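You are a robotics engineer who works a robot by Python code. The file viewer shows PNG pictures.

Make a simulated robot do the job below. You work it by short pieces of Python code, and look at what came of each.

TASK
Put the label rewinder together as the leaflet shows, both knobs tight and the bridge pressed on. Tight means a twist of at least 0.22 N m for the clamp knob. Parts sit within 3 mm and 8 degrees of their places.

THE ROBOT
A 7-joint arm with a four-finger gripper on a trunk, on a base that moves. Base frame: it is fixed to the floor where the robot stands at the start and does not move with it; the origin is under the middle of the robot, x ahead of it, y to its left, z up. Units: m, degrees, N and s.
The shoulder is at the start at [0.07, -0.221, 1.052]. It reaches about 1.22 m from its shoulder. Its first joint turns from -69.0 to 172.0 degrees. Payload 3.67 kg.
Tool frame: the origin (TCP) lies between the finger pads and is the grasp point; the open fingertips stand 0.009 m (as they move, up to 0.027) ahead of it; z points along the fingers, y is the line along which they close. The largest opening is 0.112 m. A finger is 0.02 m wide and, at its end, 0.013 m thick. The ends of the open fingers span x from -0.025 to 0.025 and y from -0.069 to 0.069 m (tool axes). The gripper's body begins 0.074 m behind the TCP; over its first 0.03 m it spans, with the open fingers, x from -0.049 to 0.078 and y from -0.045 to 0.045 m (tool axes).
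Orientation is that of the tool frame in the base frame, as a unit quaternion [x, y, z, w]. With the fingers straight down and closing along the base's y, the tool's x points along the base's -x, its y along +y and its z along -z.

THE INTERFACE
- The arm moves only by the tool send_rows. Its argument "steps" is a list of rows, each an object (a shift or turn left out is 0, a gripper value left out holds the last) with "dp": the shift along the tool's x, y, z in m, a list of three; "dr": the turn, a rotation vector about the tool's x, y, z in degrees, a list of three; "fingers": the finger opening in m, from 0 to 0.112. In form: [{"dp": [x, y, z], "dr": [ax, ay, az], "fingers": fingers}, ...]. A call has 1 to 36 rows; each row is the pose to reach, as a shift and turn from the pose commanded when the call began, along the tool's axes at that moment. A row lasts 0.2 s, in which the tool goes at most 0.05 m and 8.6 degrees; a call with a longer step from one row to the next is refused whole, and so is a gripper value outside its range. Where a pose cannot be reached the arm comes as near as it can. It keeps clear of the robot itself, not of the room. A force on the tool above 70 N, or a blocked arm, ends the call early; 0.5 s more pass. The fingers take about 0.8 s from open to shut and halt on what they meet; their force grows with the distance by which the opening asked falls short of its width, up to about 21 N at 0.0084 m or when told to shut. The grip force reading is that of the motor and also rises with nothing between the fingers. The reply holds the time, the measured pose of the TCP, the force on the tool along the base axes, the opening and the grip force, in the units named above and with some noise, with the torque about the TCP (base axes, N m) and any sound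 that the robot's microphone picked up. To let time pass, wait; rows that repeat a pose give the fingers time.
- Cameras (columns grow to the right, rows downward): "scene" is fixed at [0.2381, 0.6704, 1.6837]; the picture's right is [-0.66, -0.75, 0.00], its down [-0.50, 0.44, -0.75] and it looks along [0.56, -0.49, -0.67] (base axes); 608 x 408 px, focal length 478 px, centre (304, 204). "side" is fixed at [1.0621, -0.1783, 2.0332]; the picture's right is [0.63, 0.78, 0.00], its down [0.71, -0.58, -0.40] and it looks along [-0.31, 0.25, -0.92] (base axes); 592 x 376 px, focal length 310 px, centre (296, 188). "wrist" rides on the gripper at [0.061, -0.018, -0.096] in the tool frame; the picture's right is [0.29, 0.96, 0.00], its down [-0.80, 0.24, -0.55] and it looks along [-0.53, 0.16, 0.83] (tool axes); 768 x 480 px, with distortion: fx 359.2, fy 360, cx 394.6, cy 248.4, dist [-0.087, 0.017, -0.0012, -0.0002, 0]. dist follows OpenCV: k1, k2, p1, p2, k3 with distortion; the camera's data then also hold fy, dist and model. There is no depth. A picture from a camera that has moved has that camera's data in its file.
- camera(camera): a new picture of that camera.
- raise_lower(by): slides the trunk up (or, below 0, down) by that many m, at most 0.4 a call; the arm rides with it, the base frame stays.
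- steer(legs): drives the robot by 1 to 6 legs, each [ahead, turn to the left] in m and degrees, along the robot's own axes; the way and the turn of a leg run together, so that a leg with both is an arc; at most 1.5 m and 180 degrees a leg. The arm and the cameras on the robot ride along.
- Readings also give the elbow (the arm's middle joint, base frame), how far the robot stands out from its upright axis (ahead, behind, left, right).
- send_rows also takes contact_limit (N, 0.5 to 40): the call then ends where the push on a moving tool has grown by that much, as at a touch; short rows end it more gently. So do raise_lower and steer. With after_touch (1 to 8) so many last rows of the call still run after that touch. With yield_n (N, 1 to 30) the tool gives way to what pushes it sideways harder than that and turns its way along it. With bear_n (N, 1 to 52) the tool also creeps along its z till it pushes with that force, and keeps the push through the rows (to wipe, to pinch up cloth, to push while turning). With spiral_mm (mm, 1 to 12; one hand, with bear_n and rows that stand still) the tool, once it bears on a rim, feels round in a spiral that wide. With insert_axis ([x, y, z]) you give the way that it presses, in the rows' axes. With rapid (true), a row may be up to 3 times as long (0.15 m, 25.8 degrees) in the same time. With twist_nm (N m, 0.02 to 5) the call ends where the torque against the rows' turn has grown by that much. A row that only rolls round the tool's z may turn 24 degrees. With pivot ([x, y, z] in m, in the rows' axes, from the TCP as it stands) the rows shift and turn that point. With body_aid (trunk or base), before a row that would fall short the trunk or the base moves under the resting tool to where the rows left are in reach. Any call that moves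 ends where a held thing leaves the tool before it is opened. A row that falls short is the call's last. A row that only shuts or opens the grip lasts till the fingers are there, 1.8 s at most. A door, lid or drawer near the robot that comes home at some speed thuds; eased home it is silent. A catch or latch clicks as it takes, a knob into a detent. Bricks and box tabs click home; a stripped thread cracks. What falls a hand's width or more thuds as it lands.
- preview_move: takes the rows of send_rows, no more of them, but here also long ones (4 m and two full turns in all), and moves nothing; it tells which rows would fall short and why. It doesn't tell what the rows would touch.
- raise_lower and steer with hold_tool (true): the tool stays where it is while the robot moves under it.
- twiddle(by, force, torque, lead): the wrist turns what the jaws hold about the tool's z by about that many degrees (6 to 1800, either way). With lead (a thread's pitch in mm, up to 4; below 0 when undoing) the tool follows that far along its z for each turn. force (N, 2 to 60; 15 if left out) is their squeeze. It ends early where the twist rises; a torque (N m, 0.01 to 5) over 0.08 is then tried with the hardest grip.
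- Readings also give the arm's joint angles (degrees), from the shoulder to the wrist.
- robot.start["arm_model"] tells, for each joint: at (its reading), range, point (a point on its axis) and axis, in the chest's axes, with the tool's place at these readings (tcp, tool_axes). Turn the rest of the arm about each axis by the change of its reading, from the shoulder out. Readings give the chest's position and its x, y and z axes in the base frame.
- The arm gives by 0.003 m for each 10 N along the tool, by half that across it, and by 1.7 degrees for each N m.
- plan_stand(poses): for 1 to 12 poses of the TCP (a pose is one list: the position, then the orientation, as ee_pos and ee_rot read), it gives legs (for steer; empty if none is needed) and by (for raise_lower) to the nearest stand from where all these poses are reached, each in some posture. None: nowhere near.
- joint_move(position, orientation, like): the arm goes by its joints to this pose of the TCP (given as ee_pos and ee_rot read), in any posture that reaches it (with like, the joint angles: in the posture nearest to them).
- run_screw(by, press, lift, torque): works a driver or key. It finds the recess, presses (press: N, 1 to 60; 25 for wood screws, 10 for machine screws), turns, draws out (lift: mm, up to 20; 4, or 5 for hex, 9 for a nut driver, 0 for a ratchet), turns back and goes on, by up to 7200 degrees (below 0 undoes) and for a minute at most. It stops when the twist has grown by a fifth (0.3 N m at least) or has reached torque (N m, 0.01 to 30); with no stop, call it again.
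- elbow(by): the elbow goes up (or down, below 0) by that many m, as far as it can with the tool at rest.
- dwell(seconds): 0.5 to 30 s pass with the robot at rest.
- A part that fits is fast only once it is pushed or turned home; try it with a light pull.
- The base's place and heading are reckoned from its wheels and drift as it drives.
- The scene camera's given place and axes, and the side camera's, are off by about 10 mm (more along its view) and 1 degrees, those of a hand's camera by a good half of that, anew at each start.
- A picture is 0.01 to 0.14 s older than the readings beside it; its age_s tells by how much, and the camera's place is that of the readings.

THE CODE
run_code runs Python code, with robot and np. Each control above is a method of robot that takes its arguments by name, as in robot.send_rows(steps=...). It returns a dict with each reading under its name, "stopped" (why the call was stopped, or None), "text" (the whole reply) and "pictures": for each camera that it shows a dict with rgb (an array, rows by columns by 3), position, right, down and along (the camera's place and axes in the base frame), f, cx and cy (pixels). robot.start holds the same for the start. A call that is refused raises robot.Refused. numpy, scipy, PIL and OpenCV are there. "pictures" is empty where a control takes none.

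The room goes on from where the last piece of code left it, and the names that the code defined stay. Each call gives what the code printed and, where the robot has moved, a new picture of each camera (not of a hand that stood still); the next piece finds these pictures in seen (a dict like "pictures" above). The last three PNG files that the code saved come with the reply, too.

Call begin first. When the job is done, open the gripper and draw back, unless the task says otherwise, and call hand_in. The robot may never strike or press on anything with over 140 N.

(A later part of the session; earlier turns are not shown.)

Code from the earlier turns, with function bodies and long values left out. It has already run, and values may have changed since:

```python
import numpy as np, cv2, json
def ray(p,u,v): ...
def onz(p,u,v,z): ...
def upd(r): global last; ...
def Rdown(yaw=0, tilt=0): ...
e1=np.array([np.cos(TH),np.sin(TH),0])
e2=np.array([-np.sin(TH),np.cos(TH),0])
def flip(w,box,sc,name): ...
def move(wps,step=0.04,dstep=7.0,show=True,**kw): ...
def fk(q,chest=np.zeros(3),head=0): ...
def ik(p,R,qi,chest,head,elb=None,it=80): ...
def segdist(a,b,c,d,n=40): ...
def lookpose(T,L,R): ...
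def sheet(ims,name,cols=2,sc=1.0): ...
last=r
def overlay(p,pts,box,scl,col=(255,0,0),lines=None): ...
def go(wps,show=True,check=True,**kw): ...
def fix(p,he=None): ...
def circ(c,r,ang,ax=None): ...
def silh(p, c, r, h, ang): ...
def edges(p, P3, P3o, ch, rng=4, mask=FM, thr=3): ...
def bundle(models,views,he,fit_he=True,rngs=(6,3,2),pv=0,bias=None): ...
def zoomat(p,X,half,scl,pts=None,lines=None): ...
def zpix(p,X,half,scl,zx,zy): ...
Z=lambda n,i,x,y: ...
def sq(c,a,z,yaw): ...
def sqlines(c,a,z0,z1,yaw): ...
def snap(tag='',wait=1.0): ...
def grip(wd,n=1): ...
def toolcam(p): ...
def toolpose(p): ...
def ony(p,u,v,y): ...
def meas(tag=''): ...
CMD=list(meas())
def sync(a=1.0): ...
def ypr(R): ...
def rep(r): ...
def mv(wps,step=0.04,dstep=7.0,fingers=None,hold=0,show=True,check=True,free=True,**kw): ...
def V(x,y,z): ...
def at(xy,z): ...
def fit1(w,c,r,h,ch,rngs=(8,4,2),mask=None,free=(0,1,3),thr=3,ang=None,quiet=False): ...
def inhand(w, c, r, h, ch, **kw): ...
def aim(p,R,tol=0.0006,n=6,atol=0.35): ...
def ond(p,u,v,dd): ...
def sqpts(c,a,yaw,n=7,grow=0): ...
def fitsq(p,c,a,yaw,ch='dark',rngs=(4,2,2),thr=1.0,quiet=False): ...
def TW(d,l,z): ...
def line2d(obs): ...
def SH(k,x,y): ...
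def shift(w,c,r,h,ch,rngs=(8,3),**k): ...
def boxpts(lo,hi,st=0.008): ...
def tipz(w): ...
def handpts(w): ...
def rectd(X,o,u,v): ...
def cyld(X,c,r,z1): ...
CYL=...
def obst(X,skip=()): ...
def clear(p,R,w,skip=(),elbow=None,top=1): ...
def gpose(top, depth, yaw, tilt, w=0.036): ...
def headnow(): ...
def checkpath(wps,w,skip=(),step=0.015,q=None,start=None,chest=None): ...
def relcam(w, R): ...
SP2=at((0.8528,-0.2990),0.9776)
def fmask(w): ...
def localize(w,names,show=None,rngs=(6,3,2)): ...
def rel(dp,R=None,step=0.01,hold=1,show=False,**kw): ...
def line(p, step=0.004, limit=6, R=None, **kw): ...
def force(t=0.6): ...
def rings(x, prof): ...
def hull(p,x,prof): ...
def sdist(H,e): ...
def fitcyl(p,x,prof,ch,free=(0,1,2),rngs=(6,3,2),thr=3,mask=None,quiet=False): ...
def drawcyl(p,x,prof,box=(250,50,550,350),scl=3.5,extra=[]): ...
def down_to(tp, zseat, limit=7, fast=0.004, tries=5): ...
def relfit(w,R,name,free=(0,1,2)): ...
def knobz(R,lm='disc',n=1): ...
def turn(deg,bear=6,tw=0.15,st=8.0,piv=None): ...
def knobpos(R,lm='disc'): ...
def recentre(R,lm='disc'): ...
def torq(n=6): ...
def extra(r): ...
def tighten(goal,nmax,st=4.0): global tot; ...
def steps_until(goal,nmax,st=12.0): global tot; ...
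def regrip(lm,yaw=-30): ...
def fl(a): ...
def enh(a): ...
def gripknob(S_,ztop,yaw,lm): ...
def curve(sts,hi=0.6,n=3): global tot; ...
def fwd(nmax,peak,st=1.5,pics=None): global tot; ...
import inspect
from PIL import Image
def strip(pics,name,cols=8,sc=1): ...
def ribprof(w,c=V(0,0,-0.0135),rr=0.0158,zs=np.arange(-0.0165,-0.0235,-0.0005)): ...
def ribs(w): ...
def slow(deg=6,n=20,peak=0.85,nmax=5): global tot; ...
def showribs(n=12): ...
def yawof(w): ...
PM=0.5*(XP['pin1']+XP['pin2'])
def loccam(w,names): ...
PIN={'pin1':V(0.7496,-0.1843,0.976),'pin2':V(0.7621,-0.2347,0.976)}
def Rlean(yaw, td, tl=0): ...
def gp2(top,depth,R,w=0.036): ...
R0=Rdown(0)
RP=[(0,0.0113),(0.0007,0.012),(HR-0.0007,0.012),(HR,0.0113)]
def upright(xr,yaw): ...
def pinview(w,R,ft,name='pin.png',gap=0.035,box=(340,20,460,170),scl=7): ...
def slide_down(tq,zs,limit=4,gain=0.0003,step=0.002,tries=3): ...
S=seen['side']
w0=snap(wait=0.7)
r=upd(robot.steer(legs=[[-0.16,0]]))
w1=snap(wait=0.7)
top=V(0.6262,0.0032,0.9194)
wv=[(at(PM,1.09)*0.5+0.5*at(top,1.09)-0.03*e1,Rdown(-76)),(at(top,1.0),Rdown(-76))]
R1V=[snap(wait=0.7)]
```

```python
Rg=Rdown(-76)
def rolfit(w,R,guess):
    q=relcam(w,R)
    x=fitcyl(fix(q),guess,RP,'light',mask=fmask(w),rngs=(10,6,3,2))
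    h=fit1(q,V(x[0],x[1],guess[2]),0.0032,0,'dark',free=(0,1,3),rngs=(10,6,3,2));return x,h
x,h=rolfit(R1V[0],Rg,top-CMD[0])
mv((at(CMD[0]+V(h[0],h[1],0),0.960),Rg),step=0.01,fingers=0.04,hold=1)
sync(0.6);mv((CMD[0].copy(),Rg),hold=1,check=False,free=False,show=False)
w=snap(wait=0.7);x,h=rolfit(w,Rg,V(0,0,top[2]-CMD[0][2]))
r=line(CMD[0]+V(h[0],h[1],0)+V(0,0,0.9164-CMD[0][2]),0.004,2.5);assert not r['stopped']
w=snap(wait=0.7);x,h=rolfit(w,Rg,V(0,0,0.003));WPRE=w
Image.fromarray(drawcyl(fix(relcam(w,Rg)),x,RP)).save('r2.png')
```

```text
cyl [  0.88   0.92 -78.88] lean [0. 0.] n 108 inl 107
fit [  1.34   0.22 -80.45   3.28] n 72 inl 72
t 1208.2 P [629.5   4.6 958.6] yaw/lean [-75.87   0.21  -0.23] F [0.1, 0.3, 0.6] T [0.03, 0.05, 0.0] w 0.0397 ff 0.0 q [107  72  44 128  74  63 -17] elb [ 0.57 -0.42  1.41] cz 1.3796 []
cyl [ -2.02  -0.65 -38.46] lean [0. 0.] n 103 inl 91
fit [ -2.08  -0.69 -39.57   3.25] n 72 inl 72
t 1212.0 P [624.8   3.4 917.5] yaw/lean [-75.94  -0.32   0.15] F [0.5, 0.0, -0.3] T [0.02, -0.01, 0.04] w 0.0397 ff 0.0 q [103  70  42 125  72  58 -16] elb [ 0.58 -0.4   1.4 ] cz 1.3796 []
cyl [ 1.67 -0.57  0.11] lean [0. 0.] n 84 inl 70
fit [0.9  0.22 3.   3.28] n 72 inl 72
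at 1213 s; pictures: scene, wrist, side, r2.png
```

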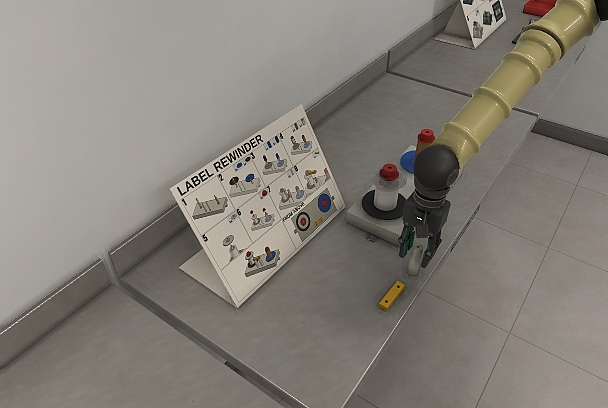

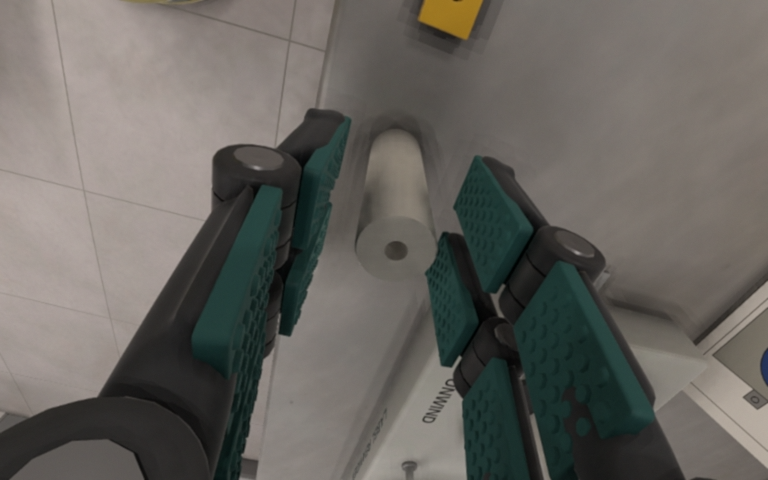

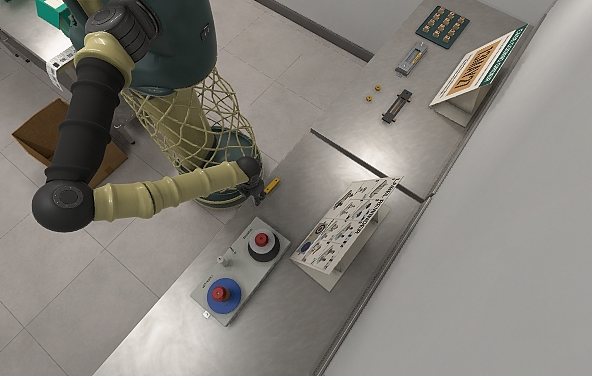

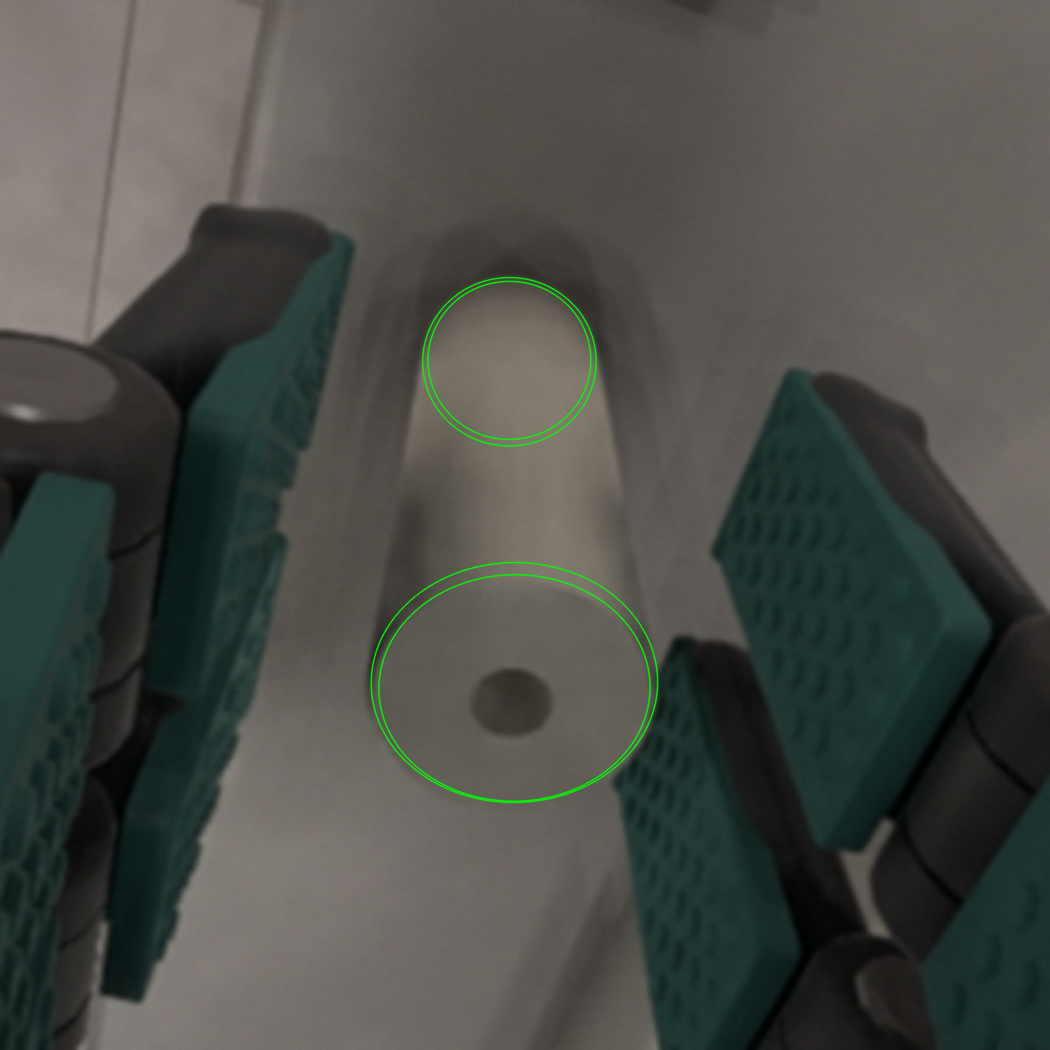

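```python
rel([0.0007,0.0,0])
r=upd(robot.send_rows(steps=[{'fingers':f} for f in(0.032,0.027,0.023,0.019)]));rep(r)
r=line(CMD[0]+V(0,0,0.012),0.003,6)
r=grip(0.0,1);rep(r)
CYL.pop('roller1')
q=fix(relcam(w,Rg));o,d=ray(q,398,140);t=(0.8834-(1.12+o[2]))/d[2];hit=(o+t*d)[:2]
tgt=np.array(SP2[:2])+0.043*e2[:2]
pv=at(np.r_[tgt-hit,0],1.12);print(pv)
wo=[(at(CMD[0],1.12),Rg),(pv,Rg)]
checkpath(wo,0.024)
mv(wo,step=0.025,hold=1)
w=snap(wait=0.7);WB=w
h=fit1(relcam(w,R0),V(0,0,0.003),0.00325,0,'dark',free=(0,1,3))
xr=fitcyl(fix(relcam(w,R0)),np.r_[h[:3],0,0],RP,'nblue',mask=fmask(w),free=(3,4),thr=6)
Image.fromarray(drawcyl(fix(relcam(w,R0)),xr,RP)).save('r2.png')
```

```text
t 1215.0 P [626.3   2.7 917.5] yaw/lean [-75.86  -0.39   0.28] F [-0.4, 0.1, 0.0] T [0.0, -0.01, 0.0] w 0.0212 ff 4.1 q [103  70  42 125  72  58 -16] elb [ 0.58 -0.4   1.4 ] cz 1.3796 ['mean force: [-0.04, -0.06, 0.16]']
t 1216.3 P [626.9   2.5 929. ] yaw/lean [-75.91  -0.46   0.22] F [0.8, 1.3, -0.8] T [0.02, -0.01, 0.01] w 0.0212 ff 3.7 q [104  71  42 126  73  60 -16] elb [ 0.58 -0.4   1.4 ] cz 1.3796 []
t 1216.9 P [627.2   2.3 928.7] yaw/lean [-75.89  -0.54   0.26] F [0.0, -0.6, -0.3] T [0.04, 0.0, -0.03] w 0.0205 ff 18.5 q [104  71  42 126  73  60 -17] elb [ 0.58 -0.4   1.4 ] cz 1.3796 ['mean force: [-0.03, 0.05, -0.29]']
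[ 0.8179 -0.2235  1.12  ]
seg [ 0.612 -0.138  1.12 ] min 79 ('table', 'finger') end [(164, 'knob1', 'finger'), (170, 'disc', 'finger'), (183, 'roll1', 'finger')] q [122.  78.  50. 133.  89.  79. -22.] elb [ 0.53 -0.46  1.43] 0.0
seg [ 0.747 -0.402  1.12 ] min 95 ('knob1', 'finger') end [(112, 'knob2', 'finger'), (120, 'pin2', 'finger'), (123, 'pin1', 'finger')] q [125.  92.  51. 105.  88.  87. -61.] elb [ 0.44 -0.53  1.37] 0.0
t 1222.2 P [ 819.  -225.3 1122.8] yaw/lean [-76.02  -0.2    0.23] F [0.5, -0.6, 0.7] T [-0.02, 0.01, 0.01] w 0.0205 ff 18.9 q [128  92  49 107  88  88 -59] elb [ 0.44 -0.52  1.37] cz 1.3829 []
fit [-0.4  -0.54  3.    3.27] n 72 inl 72
cyl [-0.4  -0.54  3.  ] lean [0.79 0.04] n 62 inl 53
at 1223 s; pictures: scene, wrist, side, r2.png
```

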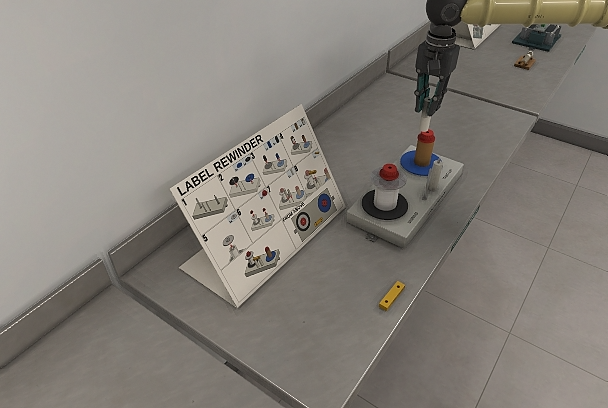

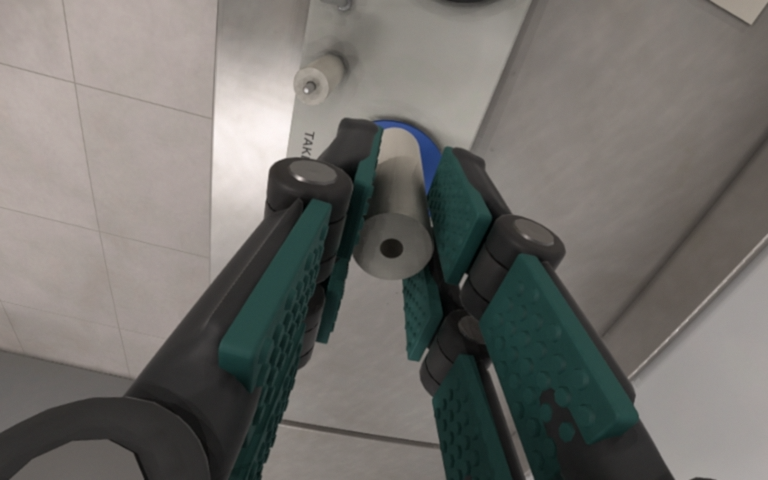

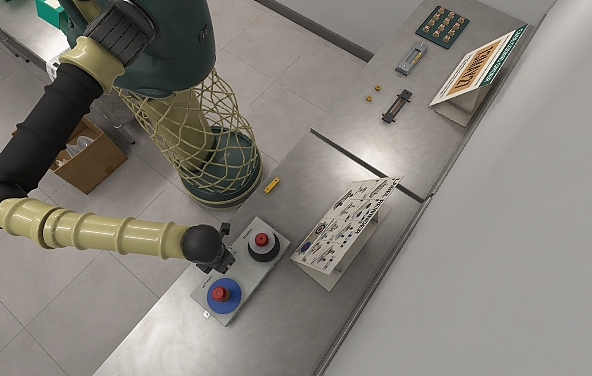

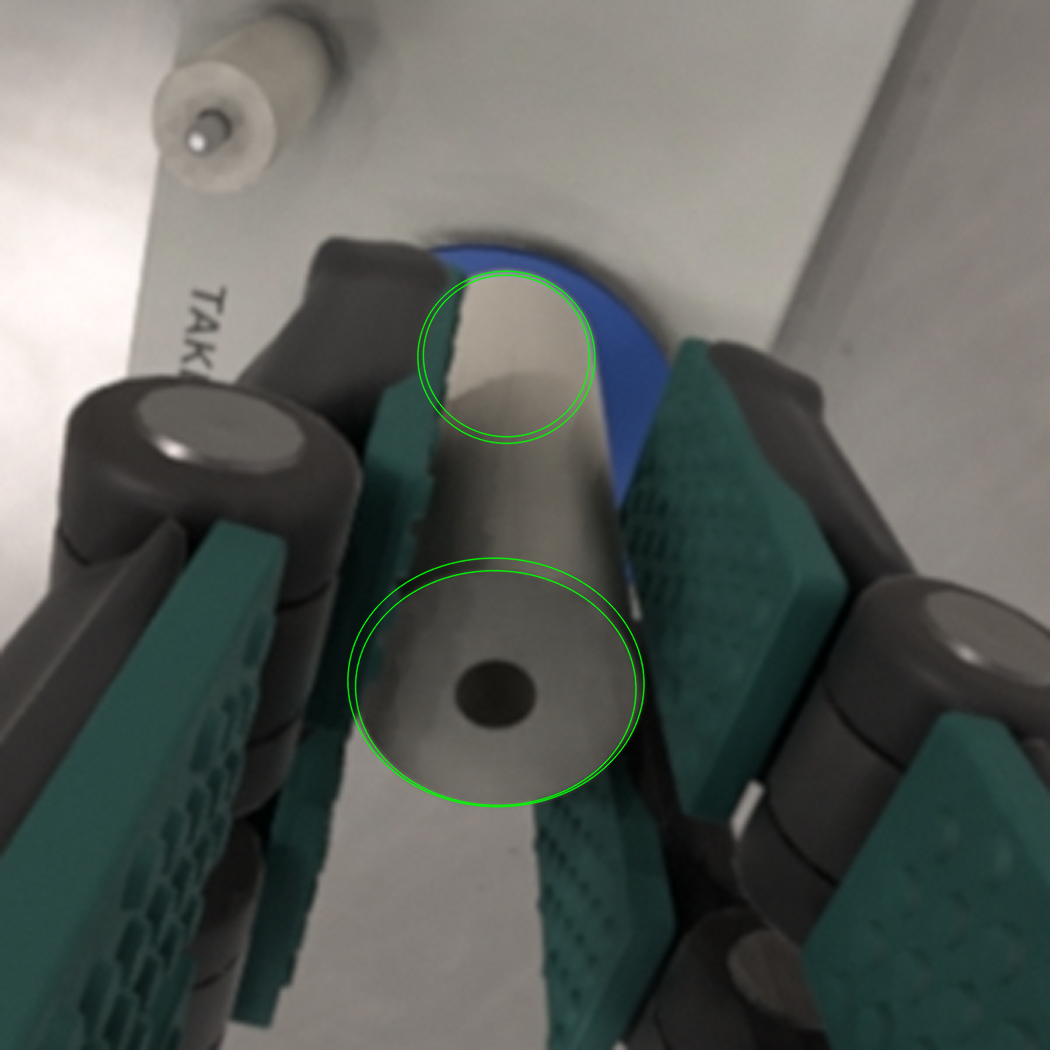

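```python
Ru,ft=upright(xr,-76);print(ypr(Ru),ft)
tp=PIN['pin1']-ft
checkpath([(tp+V(0,0,0.065),Ru),(tp+V(0,0,0.045),Ru),(tp+V(0,0,-0.098),Ru)],0.034,skip=('pin1',))
mv([(tp+V(0,0,0.065),Ru),(tp+V(0,0,0.045),Ru)],step=0.015,hold=1)
sync(0.6);mv((tp+V(0,0,0.045),Ru),hold=1,check=False,free=False)
w=snap(wait=0.7)
pinview(w,Ru,ft,gap=0.045,box=(340,40,460,190))
```

```text
[-76.    -0.76  -0.23] [-0.0006  0.0003 -0.0797]
seg [ 0.689 -0.349  1.121] min 105 ('knob1', 'finger') end [(105, 'knob1', 'finger'), (120, 'pin2', 'finger'), (121, 'sp1', 'finger')] q [128.  95.  49. 117.  87.  89. -51.] elb [ 0.44 -0.55  1.36] 0.0
seg [ 0.689 -0.349  1.101] min 88 ('knob1', 'finger') end [(88, 'knob1', 'finger'), (101, 'pin2', 'finger'), (105, 'sp1', 'finger')] q [127.  94.  48. 117.  86.  87. -51.] elb [ 0.44 -0.55  1.36] 0.0
seg [ 0.689 -0.349  0.958] min 19 ('rollerR', 'finger') end [(19, 'rollerR', 'finger'), (25, 'disc', 'link'), (28, 'pin2', 'finger')] q [118.  88.  37. 112.  81.  67. -49.] elb [ 0.47 -0.52  1.38] 0.0
t 1225.3 P [ 749.2 -186.  1100.6] yaw/lean [-75.99  -1.23  -0.05] F [-0.4, -0.2, -0.4] T [0.0, 0.03, 0.01] w 0.0205 ff 18.8 q [127  95  48 116  86  88 -52] elb [ 0.43 -0.53  1.35] cz 1.3828 []
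t 1226.0 P [ 750.  -184.6 1099.2] yaw/lean [-75.98  -0.91  -0.31] F [0.8, -0.6, 0.0] T [0.0, 0.0, 0.02] w 0.0205 ff 18.4 q [127  95  48 116  86  88 -52] elb [ 0.43 -0.53  1.35] cz 1.3824 []
at 1227 s; pictures: scene, wrist, side, pin.png
```

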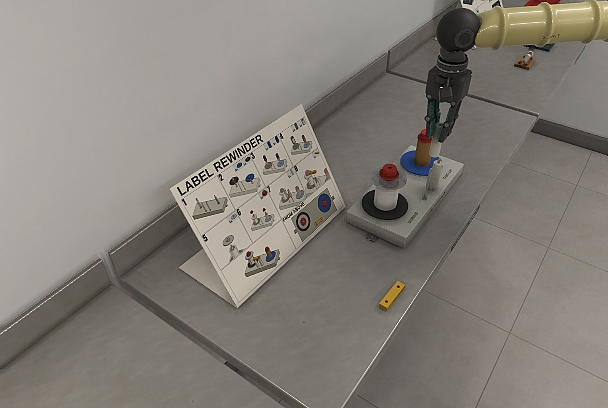

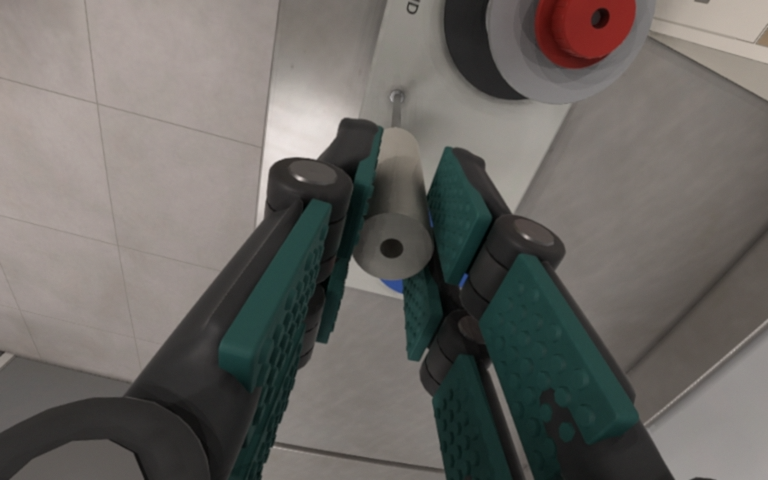

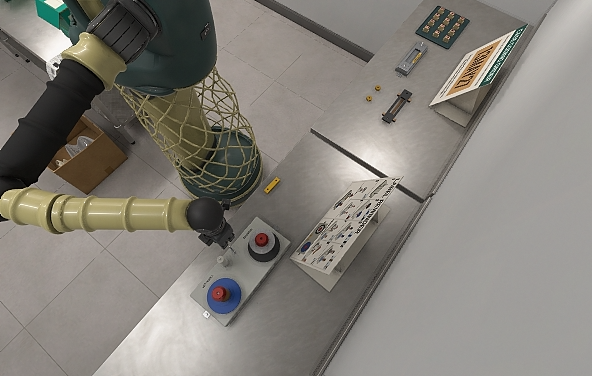

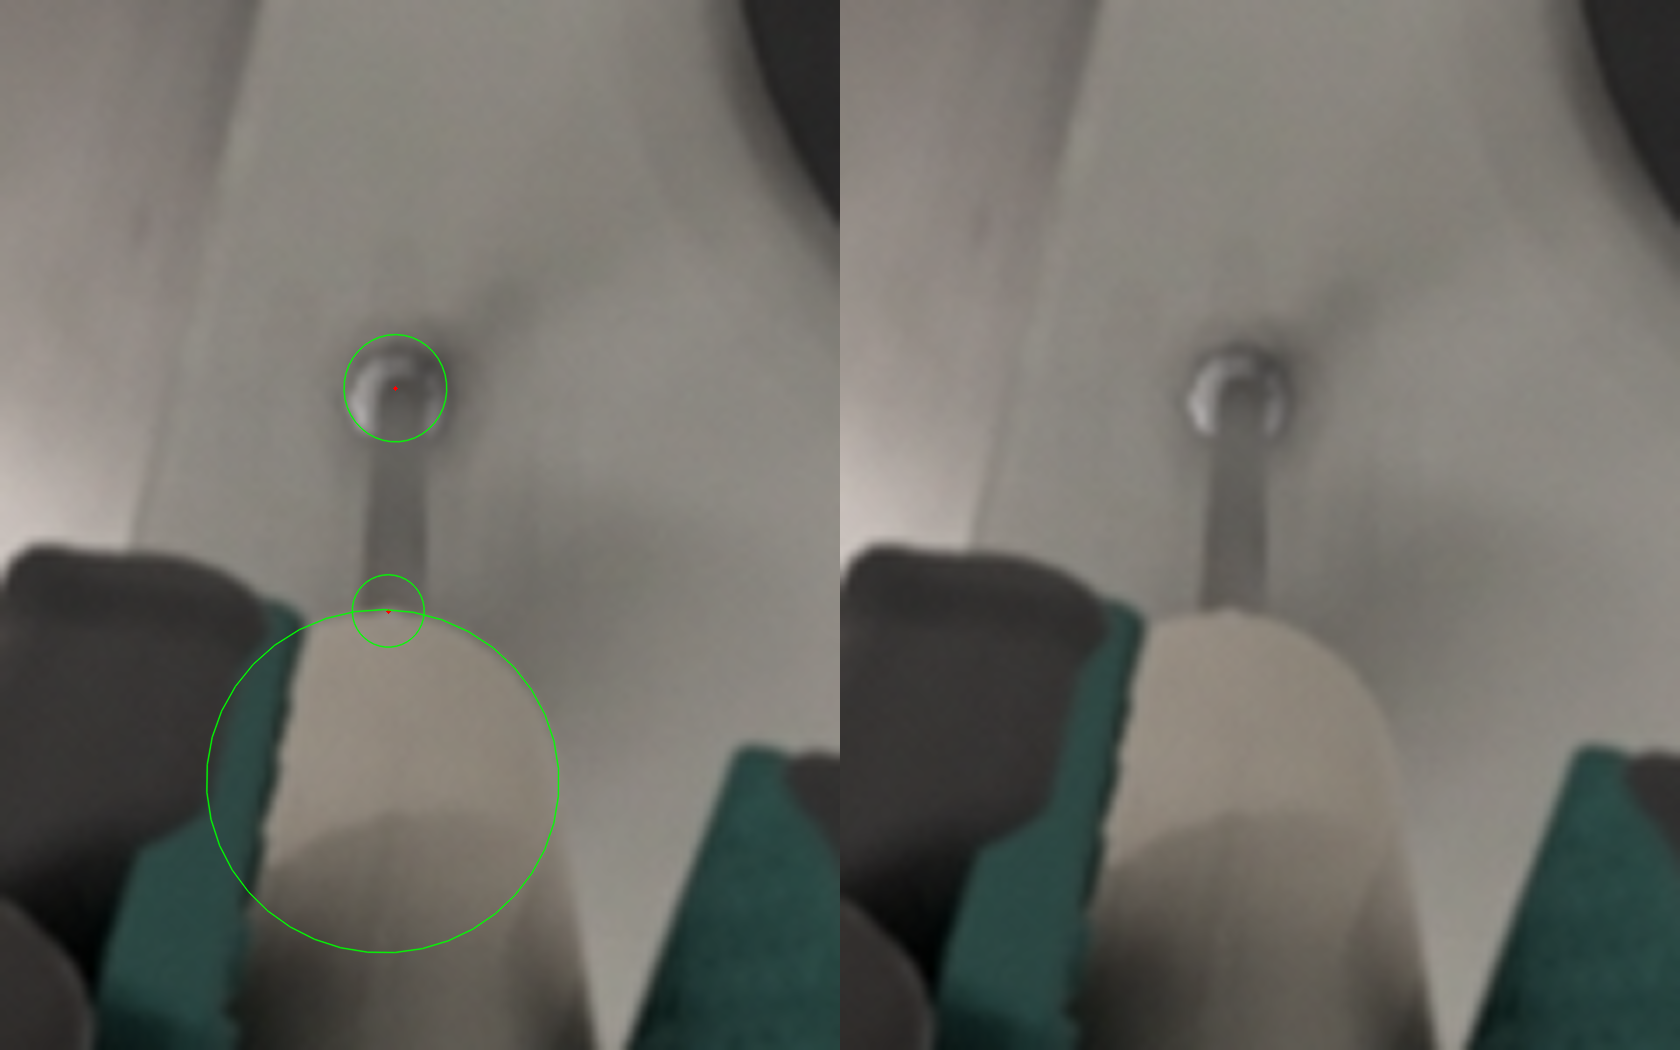

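```python
rel([0,0,0.013]);w=snap(wait=0.7);pm=rep(last)[0]
pinview(w,Ru,ft,gap=0.058,box=(355,60,445,160),scl=10)
print(CMD[0])
localize(w,['fl1','disc'])
```

```text
t 1228.7 P [ 748.9 -184.9 1112.4] yaw/lean [-75.94  -0.88  -0.32] F [-0.6, -0.3, -0.4] T [-0.02, 0.02, 0.03] w 0.0205 ff 18.8 q [128  95  49 116  86  89 -53] elb [ 0.42 -0.53  1.35] cz 1.3821 ['mean force: [-0.2, -0.33, -0.38]']
[ 0.7502 -0.1846  1.1137]
loc [ 750.5 -183.  1112.4] [-75.95  -0.97  -0.95] corr [1.7 1.9 0. ] [-0.62  0.09 -0.01] [('fl1', 25, 0.13), ('disc', 19, 0.1)]
at 1229 s; pictures: scene, wrist, side, pin.png
```

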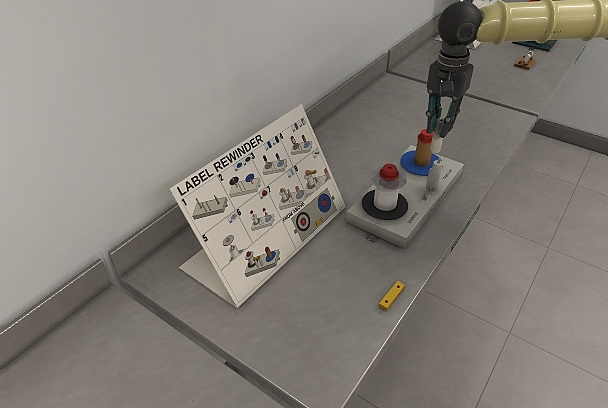

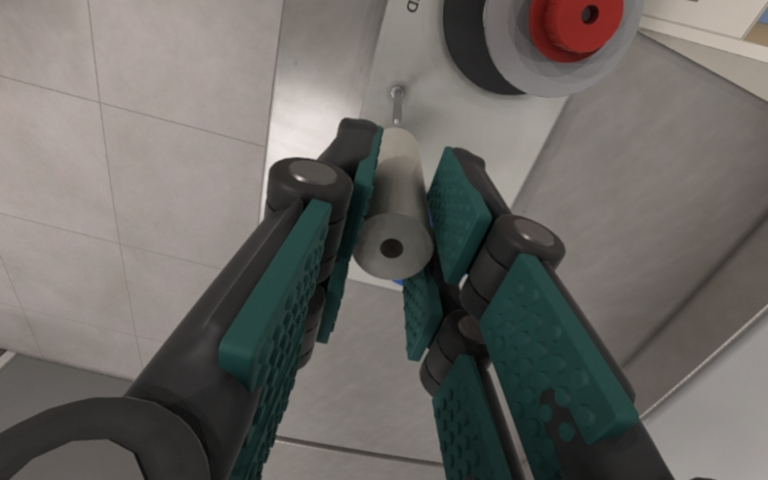

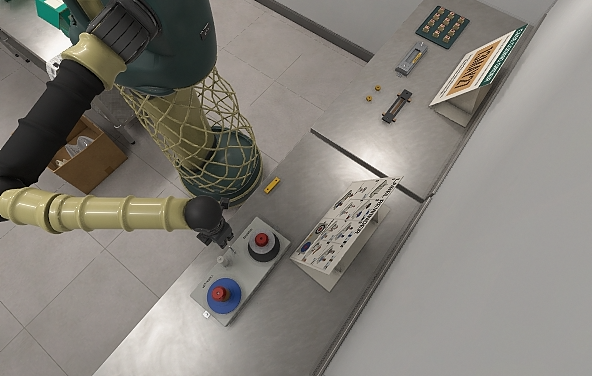

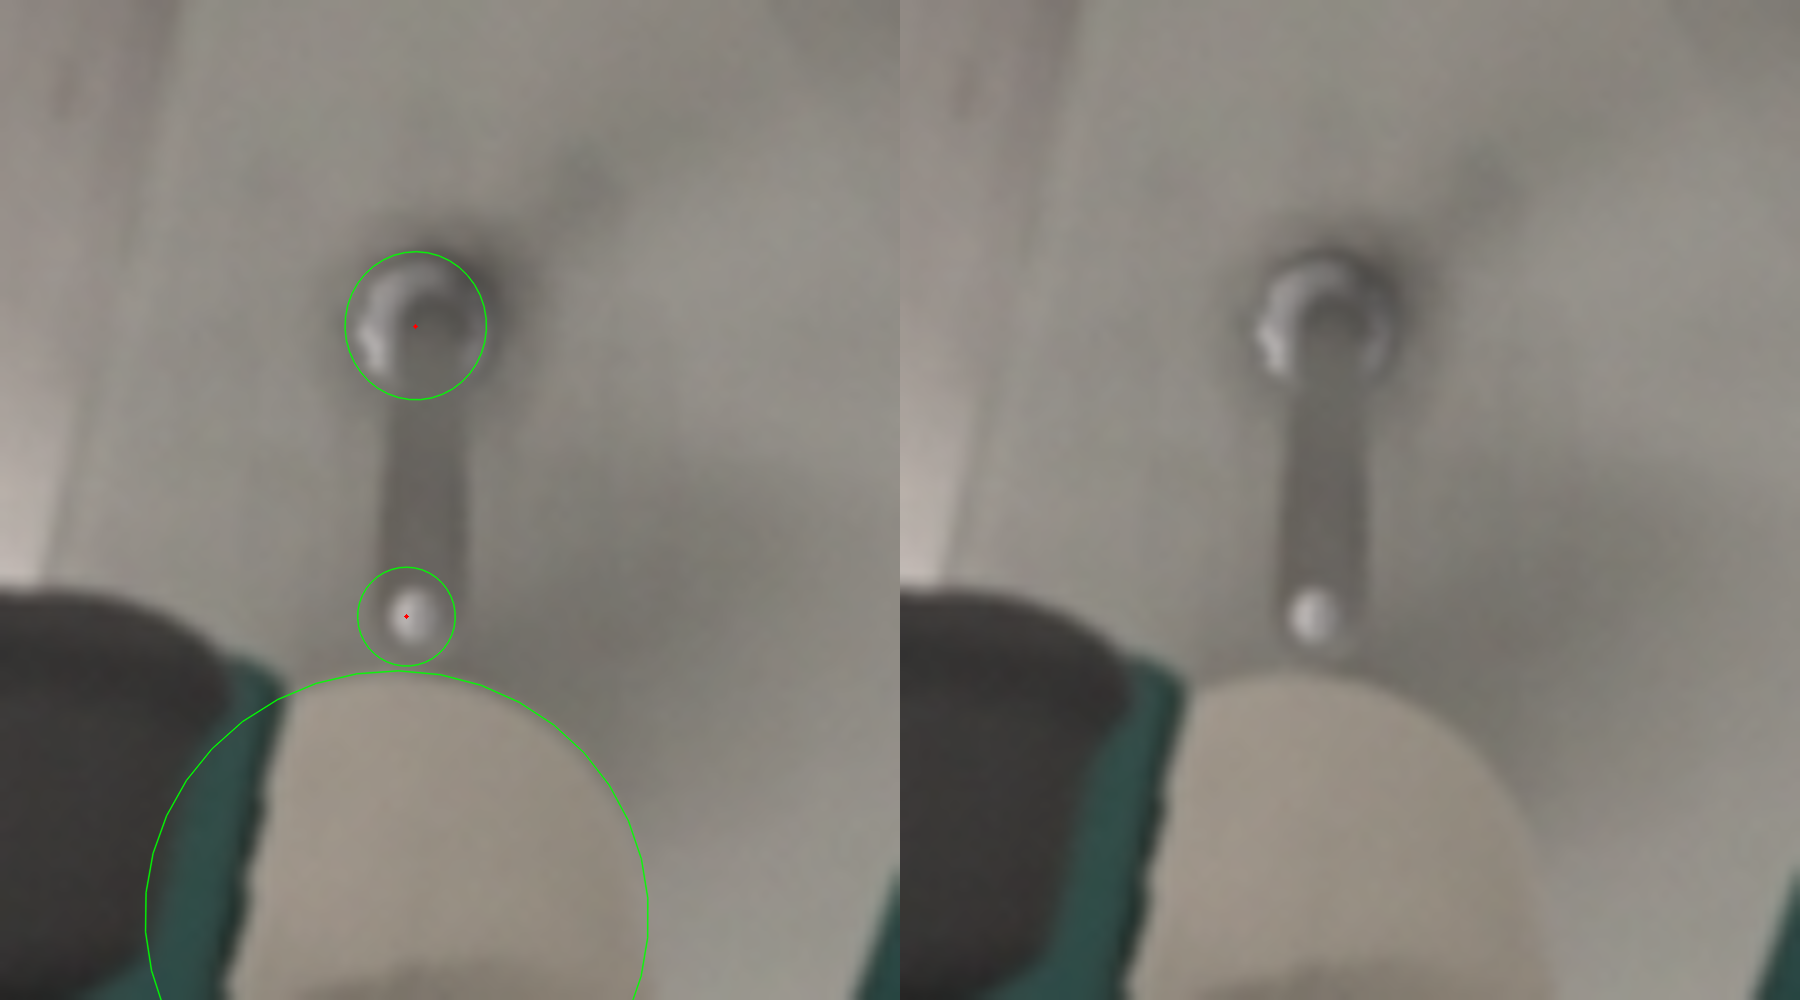

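```python
rt=np.array(fix(relcam(w,Ru))['right']);print(rt)
tq=CMD[0]+0.0008*rt*V(1,1,0)
zt=PIN['pin1'][2]-ft[2];print(zt)
r=line(at(tq,zt+0.012),0.005,3);assert not r['stopped']
w=snap(wait=0.5);pinview(w,Ru,ft,gap=0.012,box=(355,70,445,170),scl=10)
```

```text
[ 0.8618  0.5072 -0.0094]
1.0556931008421349
t 1231.2 P [ 750.4 -183.5 1065.2] yaw/lean [-76.01  -0.46  -0.18] F [0.0, 0.0, -1.2] T [-0.02, -0.02, 0.02] w 0.0205 ff 18.9 q [126  95  45 115  84  83 -52] elb [ 0.43 -0.53  1.35] cz 1.3821 []
at 1232 s; pictures: scene, wrist, side, pin.png
```

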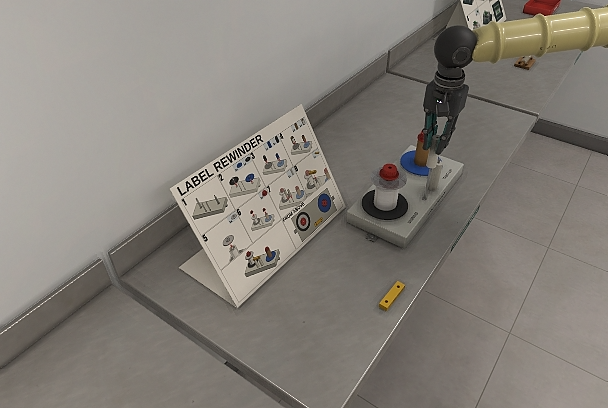

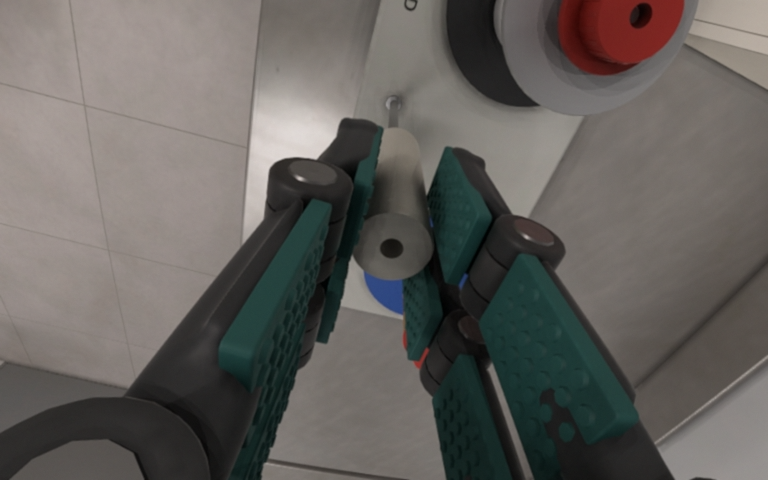

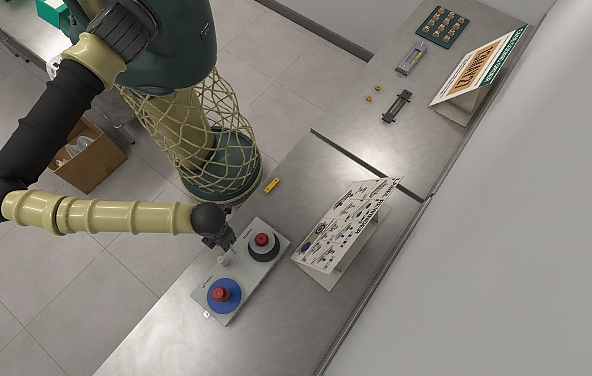

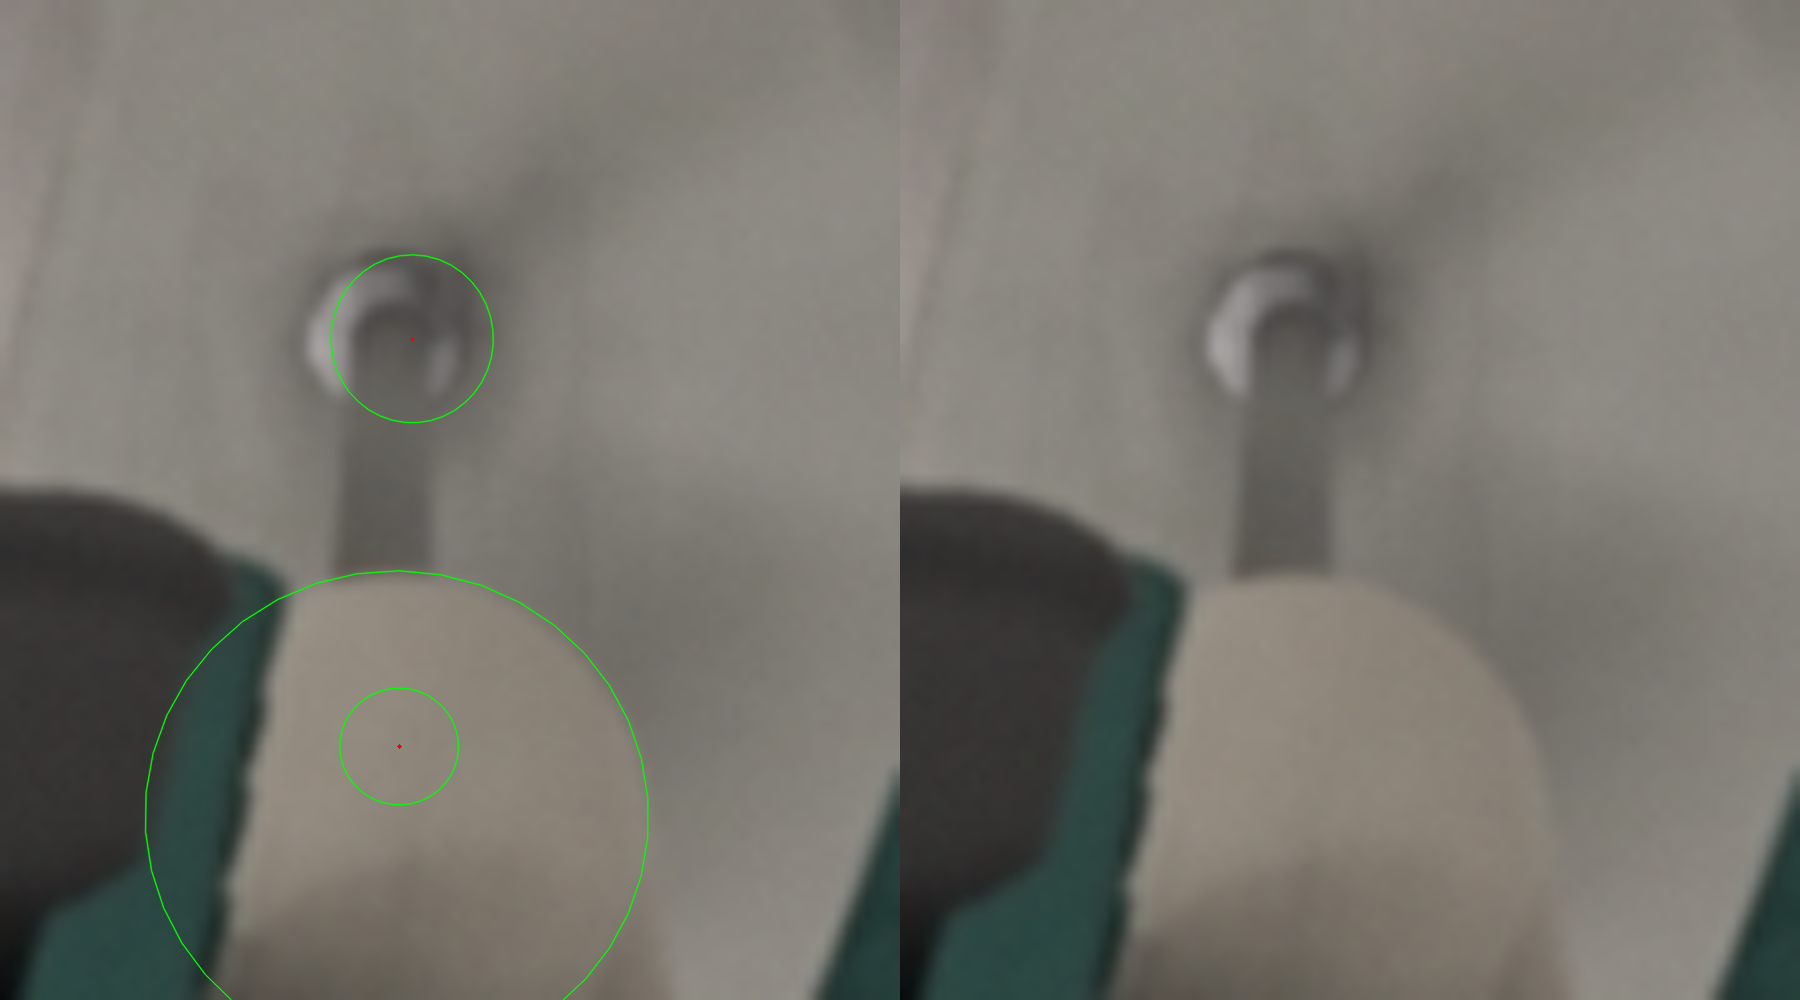

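```python
tq=CMD[0]-0.0009*rt*V(1,1,0)
r=line(at(tq,zt+0.006),0.002,3);assert not r['stopped']
w=snap(wait=0.5);pinview(w,Ru,ft,gap=0.004,box=(355,70,445,170),scl=10)
r=line(at(tq,zt-0.012),0.001,3)
print(force(0.5),CMD[0][2]-zt)
```

```text
t 1232.8 P [ 750.3 -185.6 1061.1] yaw/lean [-75.95  -0.28  -0.36] F [-0.7, 0.0, -0.7] T [-0.02, -0.01, 0.04] w 0.0205 ff 18.2 q [125  94  45 115  83  82 -52] elb [ 0.43 -0.53  1.35] cz 1.3821 []
t 1237.2 P [ 749.8 -186.  1041.9] yaw/lean [-75.94  -0.26  -0.19] F [0.2, 0.5, -0.6] T [-0.02, 0.0, 0.01] w 0.0205 ff 18.6 q [124  94  43 115  83  80 -52] elb [ 0.43 -0.53  1.35] cz 1.3821 []
mean F [-0.05, -0.42, -0.52] T [0.0, -0.02, -0.01]
[-0.05 -0.42 -0.52] -0.01200000000000001
at 1238 s; pictures: scene, wrist, side, pin.png
```

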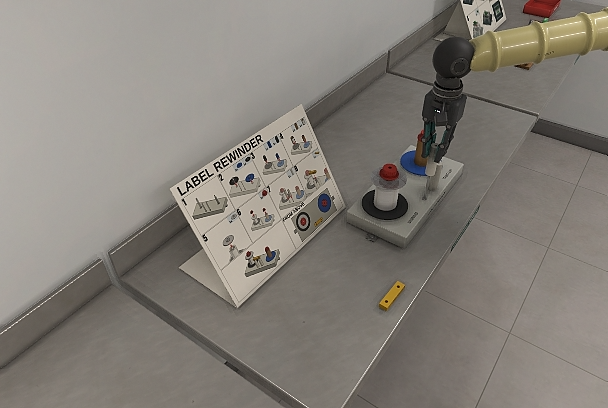

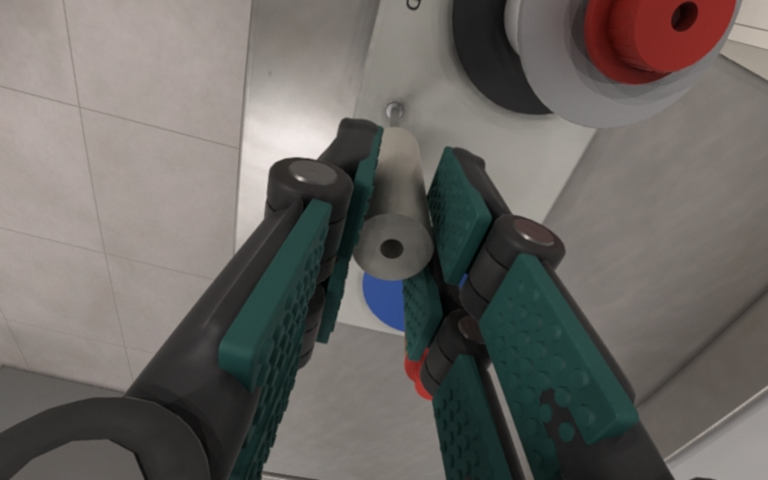

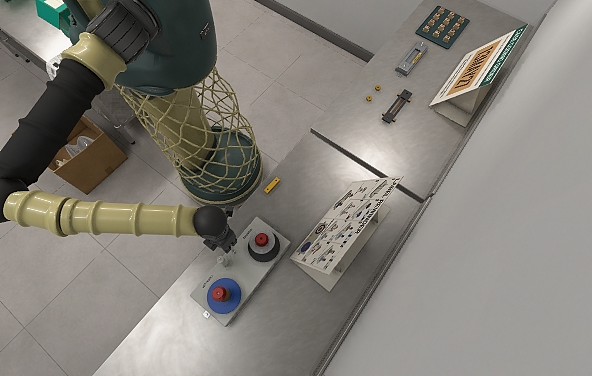

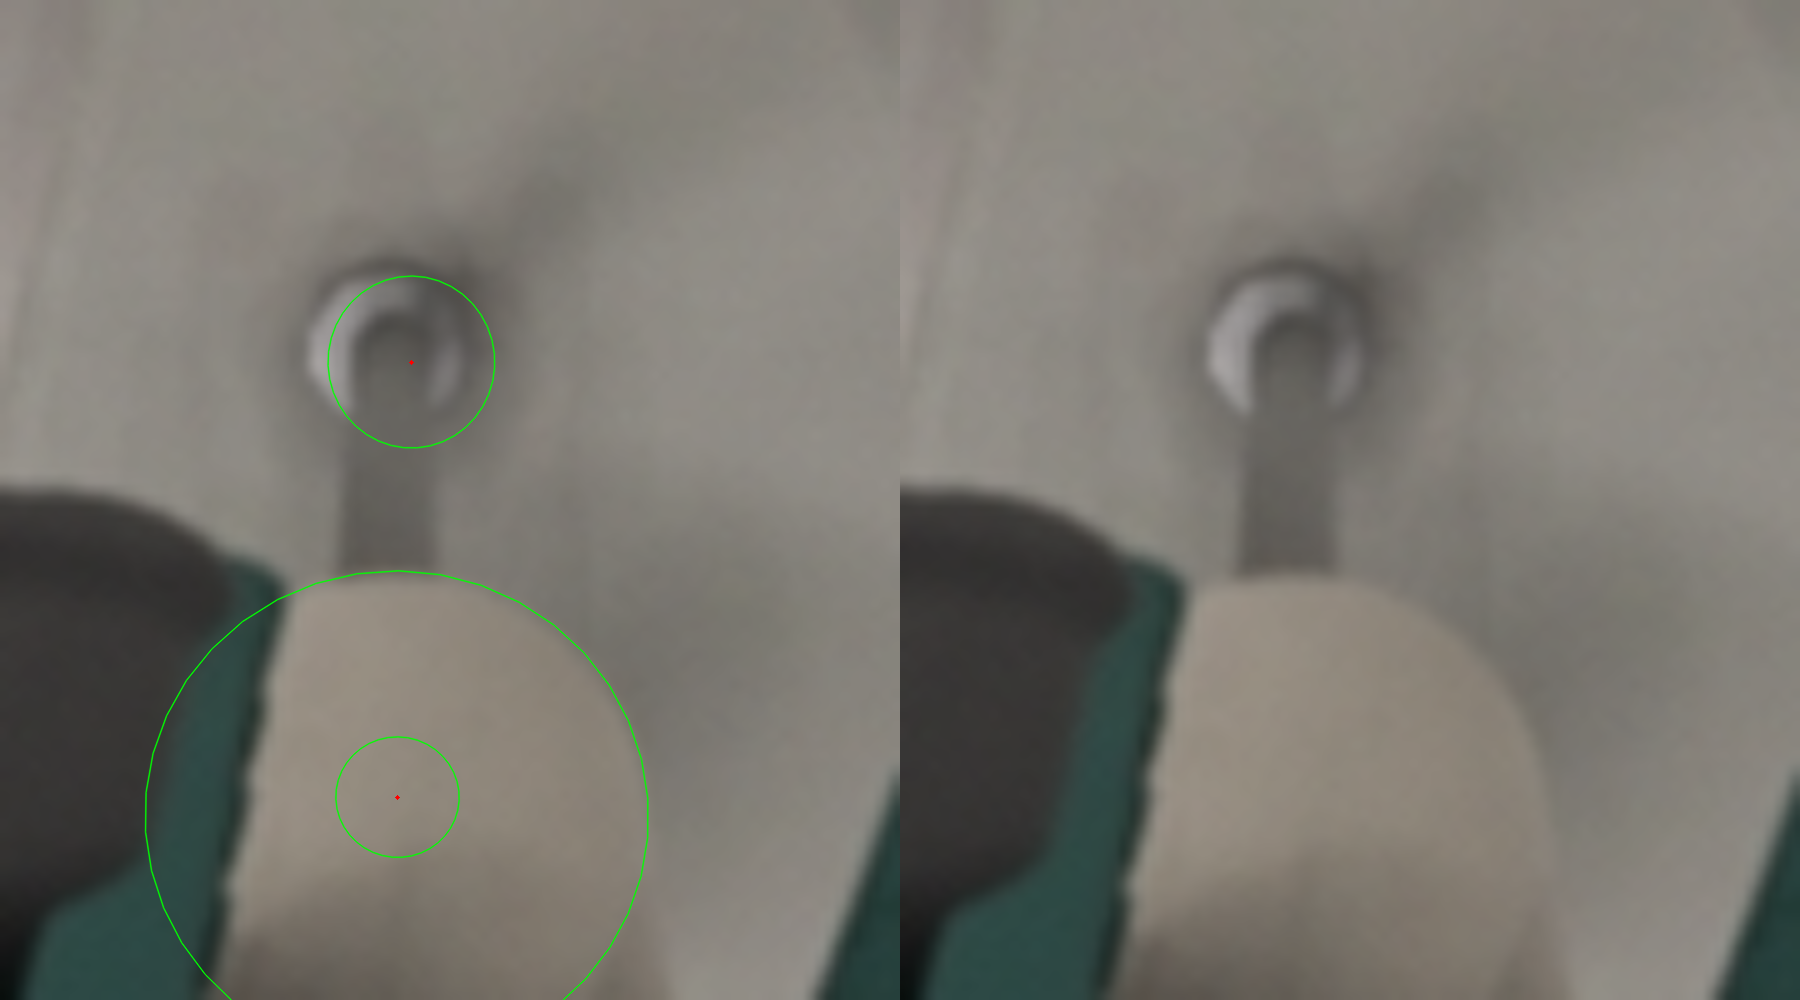

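```python
ok,tq=slide_down(tq,[zt-0.028,zt-0.048,zt-0.068,zt-0.087],step=0.003,gain=0.00022)
print(ok,CMD[0][2]-zt)
if ok:
    F=force(0.5);tq[:2]+=np.clip(F[:2]*0.00018,-0.001,0.001)*(abs(F[:2])>0.8)
    for i in range(2):
        r=line(at(tq,zt-0.104),0.001,6)
        print(force(0.5),CMD[0][2]-zt,'foot z',CMD[0][2]+ft[2])
```

```text
mean F [-0.11, -0.02, -1.1] T [0.0, 0.0, -0.02]
t 1239.9 P [ 750.7 -185.4 1026.1] yaw/lean [-76.03  -0.19  -0.22] F [0.9, 0.3, -0.4] T [0.01, -0.06, -0.02] w 0.0205 ff 18.3 q [124  94  42 114  82  78 -52] elb [ 0.43 -0.53  1.36] cz 1.3821 []
mean F [0.4, 0.66, -0.47] T [0.03, -0.01, 0.0]
t 1242.8 P [ 750.6 -185.2 1005.8] yaw/lean [-75.95  -0.36  -0.18] F [0.7, 0.1, 0.1] T [-0.01, -0.03, -0.01] w 0.0205 ff 18.2 q [122  92  40 113  82  75 -52] elb [ 0.44 -0.53  1.36] cz 1.3821 []
mean F [0.13, -0.06, -0.43] T [-0.02, -0.06, -0.01]
t 1245.1 P [ 749.9 -185.5  986.7] yaw/lean [-75.95  -0.44  -0.26] F [-0.8, 1.1, -1.1] T [0.0, 0.04, -0.03] w 0.0205 ff 18.5 q [121  91  39 112  82  72 -52] elb [ 0.45 -0.52  1.36] cz 1.3821 []
mean F [-1.05, 0.61, 0.25] T [0.01, 0.01, 0.01]
t 1247.7 P [ 749.5 -185.6  965.6] yaw/lean [-75.92  -0.4   -0.19] F [0.0, 0.4, -1.0] T [0.01, -0.01, 0.01] w 0.0205 ff 17.9 q [120  90  37 112  81  69 -51] elb [ 0.46 -0.52  1.37] cz 1.3821 []
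True -0.08699999999999997
mean F [0.57, 0.19, -0.46] T [0.0, -0.03, -0.02]
t 1251.0 P [ 749.5 -185.8  960.1] yaw/lean [-75.92  -0.41  -0.17] F [-0.5, 1.5, 0.2] T [0.0, -0.03, 0.02] w 0.0204 ff 17.9 q [119  90  37 111  81  68 -51] elb [ 0.46 -0.51  1.37] cz 1.3839 ["stopped in row 12: the force on the tool changed by as much as was asked; the commanded pose now lies on the row's line, as far along as the tool got"]
mean F [0.36, 0.39, -0.59] T [0.01, 0.02, 0.01]
[ 0.36  0.39 -0.59] -0.09529597647894872 foot z 0.8807040235210511
t 1253.0 P [ 749.2 -185.6  960.1] yaw/lean [-75.92  -0.42  -0.17] F [0.1, 0.3, -0.4] T [0.01, -0.02, -0.01] w 0.0204 ff 17.4 q [119  90  37 112  81  68 -51] elb [ 0.46 -0.52  1.37] cz 1.3828 ["stopped in row 5: the force on the tool changed by as much as was asked; the commanded pose now lies on the row's line, as far along as the tool got"]
mean F [0.23, -0.28, -0.23] T [0.03, 0.01, 0.0]
[ 0.23 -0.28 -0.23] -0.09530043011835454 foot z 0.8806995698816453
at 1253 s; pictures: scene, wrist, side
```

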